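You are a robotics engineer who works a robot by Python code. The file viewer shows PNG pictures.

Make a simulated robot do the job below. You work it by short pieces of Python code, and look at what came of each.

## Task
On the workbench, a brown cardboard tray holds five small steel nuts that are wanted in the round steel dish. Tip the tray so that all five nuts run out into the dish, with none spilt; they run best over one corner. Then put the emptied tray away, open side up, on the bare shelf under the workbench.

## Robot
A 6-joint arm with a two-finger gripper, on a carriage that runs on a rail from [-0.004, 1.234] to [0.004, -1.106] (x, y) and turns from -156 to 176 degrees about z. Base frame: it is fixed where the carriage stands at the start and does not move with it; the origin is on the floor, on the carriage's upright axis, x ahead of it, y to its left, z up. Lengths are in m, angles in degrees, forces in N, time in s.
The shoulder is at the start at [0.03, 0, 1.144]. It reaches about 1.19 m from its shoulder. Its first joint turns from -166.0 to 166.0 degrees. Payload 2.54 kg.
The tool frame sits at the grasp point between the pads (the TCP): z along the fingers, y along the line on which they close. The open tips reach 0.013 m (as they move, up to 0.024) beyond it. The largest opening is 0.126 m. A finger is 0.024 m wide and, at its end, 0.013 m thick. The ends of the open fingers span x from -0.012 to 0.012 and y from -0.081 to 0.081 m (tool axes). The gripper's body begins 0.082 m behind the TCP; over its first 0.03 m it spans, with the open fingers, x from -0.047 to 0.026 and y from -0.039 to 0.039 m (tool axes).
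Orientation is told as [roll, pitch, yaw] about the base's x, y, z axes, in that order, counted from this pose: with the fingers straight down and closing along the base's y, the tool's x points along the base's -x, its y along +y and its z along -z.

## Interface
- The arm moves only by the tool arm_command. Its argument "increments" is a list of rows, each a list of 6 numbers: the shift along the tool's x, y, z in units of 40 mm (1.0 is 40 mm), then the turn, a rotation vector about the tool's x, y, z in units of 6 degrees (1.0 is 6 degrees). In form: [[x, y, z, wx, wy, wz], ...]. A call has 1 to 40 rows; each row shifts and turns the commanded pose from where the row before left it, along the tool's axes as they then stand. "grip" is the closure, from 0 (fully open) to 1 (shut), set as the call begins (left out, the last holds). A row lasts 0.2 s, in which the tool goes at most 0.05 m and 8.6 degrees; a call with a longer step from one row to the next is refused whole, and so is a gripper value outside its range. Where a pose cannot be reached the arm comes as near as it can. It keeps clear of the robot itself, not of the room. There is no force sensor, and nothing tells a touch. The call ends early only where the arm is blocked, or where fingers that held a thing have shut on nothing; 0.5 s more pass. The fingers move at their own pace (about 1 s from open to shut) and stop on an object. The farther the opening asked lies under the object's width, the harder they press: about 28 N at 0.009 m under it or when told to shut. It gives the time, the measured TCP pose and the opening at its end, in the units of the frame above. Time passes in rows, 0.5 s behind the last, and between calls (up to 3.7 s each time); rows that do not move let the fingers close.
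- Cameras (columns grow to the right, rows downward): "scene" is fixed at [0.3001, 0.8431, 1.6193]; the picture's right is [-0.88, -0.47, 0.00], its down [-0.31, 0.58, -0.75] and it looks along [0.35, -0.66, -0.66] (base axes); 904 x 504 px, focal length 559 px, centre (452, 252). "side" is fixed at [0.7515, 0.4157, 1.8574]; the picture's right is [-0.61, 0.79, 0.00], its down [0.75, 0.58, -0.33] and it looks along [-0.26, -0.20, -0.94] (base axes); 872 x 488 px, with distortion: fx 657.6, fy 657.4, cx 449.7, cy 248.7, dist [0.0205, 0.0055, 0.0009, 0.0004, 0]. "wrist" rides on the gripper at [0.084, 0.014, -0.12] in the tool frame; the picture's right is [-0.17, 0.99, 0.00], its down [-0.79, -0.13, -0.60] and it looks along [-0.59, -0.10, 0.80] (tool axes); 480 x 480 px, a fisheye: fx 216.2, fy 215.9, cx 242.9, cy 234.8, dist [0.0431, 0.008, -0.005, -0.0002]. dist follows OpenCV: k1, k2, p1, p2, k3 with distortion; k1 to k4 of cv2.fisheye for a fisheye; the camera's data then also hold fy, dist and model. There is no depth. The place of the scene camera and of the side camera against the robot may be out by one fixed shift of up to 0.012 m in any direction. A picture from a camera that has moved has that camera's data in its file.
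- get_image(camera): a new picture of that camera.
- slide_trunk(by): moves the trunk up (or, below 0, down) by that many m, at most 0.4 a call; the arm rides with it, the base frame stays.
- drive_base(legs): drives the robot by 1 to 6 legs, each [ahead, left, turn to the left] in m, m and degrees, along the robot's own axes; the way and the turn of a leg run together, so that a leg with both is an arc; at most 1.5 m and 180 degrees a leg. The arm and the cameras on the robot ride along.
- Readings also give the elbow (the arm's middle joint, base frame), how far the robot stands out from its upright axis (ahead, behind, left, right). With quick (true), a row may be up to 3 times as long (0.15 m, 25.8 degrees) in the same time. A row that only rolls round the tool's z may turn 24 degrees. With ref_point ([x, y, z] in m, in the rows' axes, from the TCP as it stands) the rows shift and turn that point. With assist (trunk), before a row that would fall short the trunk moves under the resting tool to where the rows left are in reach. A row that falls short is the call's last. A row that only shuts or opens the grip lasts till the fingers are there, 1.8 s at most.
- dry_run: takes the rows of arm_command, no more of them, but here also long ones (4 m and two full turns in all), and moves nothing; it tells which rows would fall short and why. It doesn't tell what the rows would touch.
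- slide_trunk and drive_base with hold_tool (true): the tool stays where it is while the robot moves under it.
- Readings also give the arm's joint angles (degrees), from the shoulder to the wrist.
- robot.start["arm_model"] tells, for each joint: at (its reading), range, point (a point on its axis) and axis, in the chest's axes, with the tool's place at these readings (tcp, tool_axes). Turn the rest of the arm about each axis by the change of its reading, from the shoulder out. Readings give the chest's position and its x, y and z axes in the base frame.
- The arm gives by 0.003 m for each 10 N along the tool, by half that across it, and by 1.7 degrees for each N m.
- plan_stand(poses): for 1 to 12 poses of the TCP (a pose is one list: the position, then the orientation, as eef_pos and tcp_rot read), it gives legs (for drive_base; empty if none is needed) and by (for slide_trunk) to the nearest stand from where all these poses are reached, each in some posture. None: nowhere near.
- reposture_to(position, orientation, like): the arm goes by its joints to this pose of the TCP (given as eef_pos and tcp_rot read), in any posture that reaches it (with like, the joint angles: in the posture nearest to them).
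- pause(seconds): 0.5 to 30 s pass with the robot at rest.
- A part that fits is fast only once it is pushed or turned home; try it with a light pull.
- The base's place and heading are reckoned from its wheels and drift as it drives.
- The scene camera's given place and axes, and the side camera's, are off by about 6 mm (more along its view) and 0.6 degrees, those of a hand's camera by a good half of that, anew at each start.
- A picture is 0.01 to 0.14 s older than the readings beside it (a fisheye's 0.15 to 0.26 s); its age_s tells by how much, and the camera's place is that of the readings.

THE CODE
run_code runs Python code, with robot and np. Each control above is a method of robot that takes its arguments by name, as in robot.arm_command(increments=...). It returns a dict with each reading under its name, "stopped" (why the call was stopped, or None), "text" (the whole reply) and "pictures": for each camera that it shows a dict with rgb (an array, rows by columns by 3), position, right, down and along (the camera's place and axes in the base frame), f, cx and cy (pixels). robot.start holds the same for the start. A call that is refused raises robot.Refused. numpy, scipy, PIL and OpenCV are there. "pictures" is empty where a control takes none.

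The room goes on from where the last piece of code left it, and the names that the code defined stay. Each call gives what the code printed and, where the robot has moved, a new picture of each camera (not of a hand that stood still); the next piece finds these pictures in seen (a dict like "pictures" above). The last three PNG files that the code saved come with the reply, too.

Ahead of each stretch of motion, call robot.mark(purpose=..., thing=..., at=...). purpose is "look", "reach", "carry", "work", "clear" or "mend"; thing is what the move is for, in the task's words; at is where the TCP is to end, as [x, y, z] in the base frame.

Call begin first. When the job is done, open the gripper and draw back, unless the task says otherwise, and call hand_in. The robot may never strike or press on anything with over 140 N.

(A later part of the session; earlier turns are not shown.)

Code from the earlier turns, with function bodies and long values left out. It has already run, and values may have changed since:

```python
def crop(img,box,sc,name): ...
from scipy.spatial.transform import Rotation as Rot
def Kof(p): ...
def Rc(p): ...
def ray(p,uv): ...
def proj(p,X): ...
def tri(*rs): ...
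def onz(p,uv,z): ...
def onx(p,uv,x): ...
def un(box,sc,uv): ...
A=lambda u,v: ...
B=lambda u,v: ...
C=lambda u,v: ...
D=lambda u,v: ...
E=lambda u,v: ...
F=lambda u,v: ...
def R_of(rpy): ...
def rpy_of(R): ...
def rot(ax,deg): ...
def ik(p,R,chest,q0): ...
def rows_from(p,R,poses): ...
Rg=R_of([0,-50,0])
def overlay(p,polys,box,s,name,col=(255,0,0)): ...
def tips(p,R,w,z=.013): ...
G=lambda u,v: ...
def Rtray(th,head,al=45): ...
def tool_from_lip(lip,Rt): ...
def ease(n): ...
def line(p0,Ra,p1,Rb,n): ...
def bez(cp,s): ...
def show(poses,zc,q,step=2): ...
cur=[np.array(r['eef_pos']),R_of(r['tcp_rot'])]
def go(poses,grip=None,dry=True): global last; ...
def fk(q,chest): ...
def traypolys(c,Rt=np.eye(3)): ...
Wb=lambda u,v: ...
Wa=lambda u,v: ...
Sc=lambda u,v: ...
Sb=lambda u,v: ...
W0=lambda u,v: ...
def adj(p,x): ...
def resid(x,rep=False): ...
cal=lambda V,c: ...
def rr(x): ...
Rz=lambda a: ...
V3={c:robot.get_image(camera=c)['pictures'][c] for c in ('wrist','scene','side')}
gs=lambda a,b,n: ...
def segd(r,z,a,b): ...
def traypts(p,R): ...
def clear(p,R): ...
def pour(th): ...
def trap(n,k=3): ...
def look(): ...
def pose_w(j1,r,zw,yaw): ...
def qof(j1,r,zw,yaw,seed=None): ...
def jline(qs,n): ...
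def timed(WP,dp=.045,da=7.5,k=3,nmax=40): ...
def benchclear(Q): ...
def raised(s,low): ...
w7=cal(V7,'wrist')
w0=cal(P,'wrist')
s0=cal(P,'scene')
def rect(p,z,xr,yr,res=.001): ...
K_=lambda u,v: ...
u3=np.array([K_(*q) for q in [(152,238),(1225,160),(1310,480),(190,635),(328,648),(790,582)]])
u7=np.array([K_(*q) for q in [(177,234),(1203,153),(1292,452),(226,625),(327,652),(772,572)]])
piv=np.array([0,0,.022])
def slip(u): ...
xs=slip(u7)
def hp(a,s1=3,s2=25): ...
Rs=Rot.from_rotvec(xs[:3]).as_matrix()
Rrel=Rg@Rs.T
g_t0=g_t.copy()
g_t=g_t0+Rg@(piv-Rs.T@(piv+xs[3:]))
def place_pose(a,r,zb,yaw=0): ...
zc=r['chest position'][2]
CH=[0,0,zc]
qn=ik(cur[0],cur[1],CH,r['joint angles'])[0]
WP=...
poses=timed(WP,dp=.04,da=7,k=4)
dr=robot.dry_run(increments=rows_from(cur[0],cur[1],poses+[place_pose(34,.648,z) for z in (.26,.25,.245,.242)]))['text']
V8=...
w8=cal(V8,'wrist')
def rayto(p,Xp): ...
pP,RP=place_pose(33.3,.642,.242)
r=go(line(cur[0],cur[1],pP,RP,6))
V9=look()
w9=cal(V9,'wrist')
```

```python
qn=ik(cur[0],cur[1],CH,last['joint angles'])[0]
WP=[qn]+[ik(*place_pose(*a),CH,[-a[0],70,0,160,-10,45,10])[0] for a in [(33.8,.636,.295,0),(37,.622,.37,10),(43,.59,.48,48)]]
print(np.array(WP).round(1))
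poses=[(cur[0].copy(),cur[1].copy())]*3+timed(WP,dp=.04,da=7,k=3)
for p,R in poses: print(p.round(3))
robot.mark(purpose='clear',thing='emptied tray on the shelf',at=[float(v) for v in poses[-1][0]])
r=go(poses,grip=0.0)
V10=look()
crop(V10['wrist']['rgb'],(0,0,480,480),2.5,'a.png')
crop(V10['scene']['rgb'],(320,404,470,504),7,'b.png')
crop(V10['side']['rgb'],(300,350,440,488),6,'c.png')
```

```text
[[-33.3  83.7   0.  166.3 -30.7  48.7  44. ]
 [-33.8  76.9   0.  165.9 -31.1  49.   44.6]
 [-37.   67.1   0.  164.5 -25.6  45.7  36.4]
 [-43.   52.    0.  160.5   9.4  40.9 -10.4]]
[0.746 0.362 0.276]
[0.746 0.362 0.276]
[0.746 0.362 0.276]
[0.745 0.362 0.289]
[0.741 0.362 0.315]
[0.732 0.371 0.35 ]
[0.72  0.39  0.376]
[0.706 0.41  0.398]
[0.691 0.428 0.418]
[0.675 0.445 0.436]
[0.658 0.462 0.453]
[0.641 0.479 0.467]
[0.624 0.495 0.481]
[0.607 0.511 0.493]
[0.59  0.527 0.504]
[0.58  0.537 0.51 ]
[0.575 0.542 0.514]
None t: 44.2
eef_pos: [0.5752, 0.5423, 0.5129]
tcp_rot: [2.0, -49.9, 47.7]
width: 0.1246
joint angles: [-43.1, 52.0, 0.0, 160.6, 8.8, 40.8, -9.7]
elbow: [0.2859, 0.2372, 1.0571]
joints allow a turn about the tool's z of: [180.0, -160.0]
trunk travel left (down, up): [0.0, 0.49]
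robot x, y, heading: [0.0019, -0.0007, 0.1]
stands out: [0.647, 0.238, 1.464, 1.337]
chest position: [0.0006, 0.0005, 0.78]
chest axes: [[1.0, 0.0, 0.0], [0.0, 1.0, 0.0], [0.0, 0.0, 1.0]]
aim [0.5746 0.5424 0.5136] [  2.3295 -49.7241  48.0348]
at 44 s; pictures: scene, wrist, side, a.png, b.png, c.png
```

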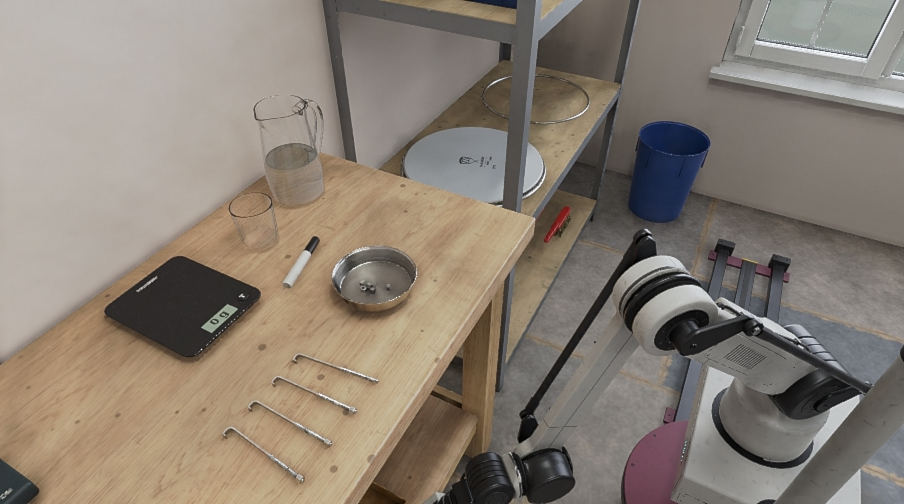

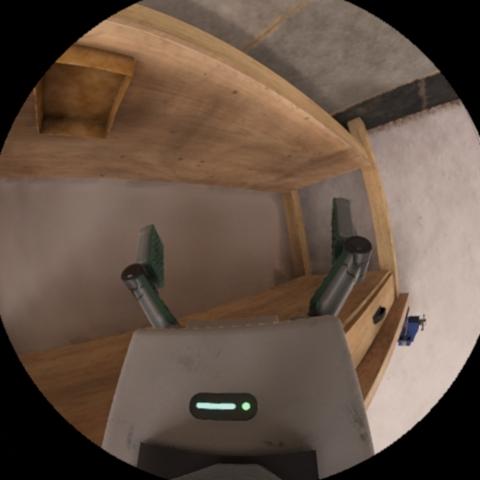

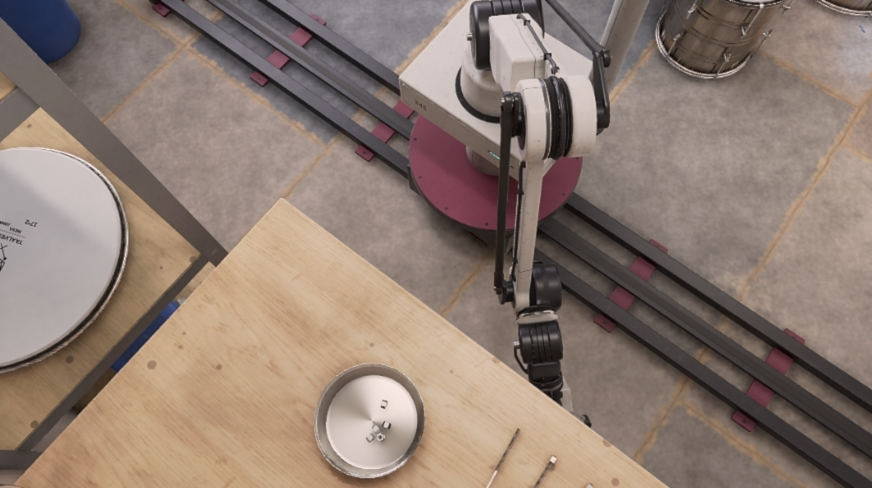

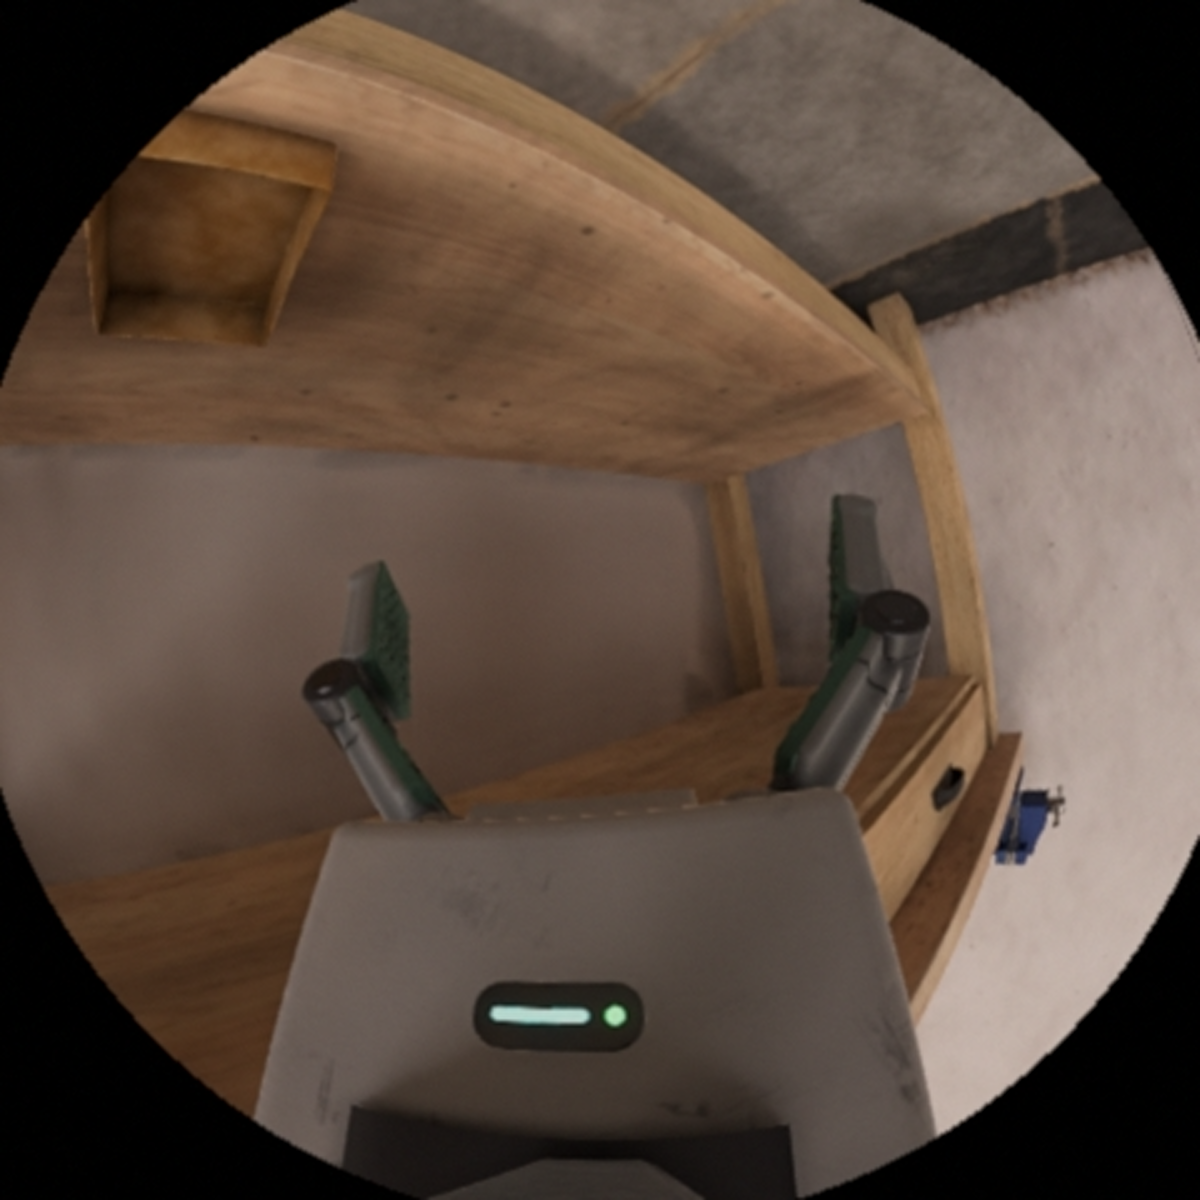

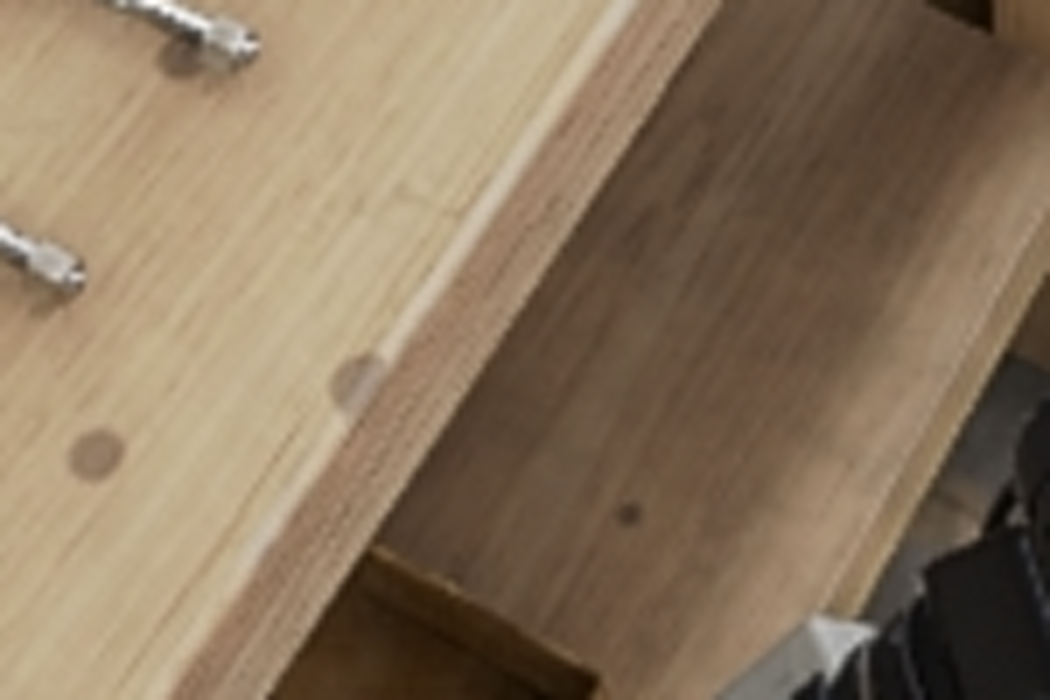

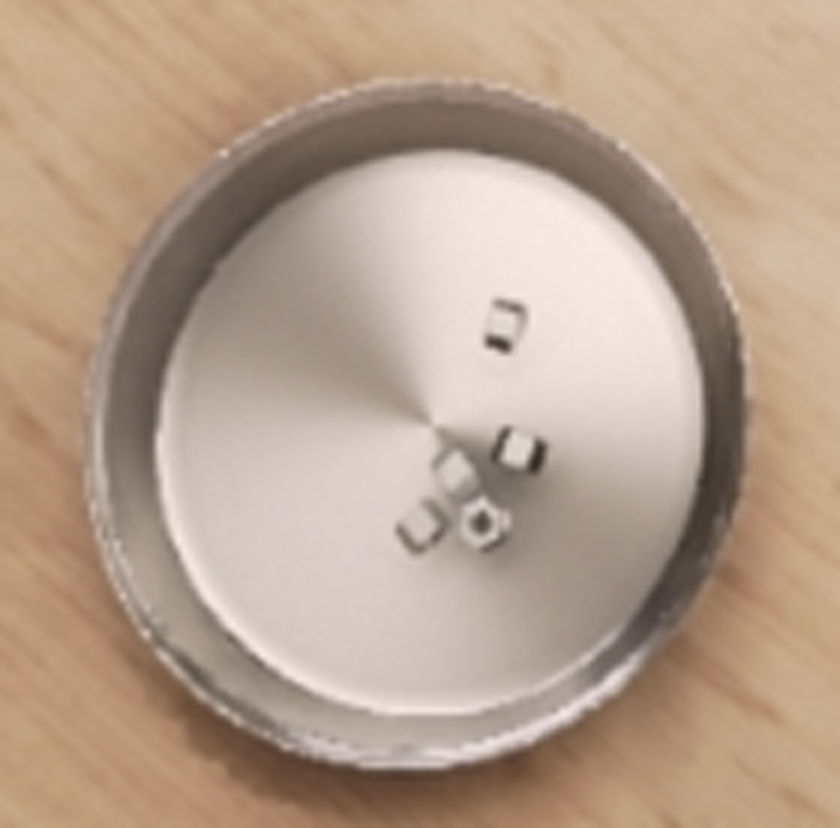

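Request:
hand_in()

```text
Handed in.
```

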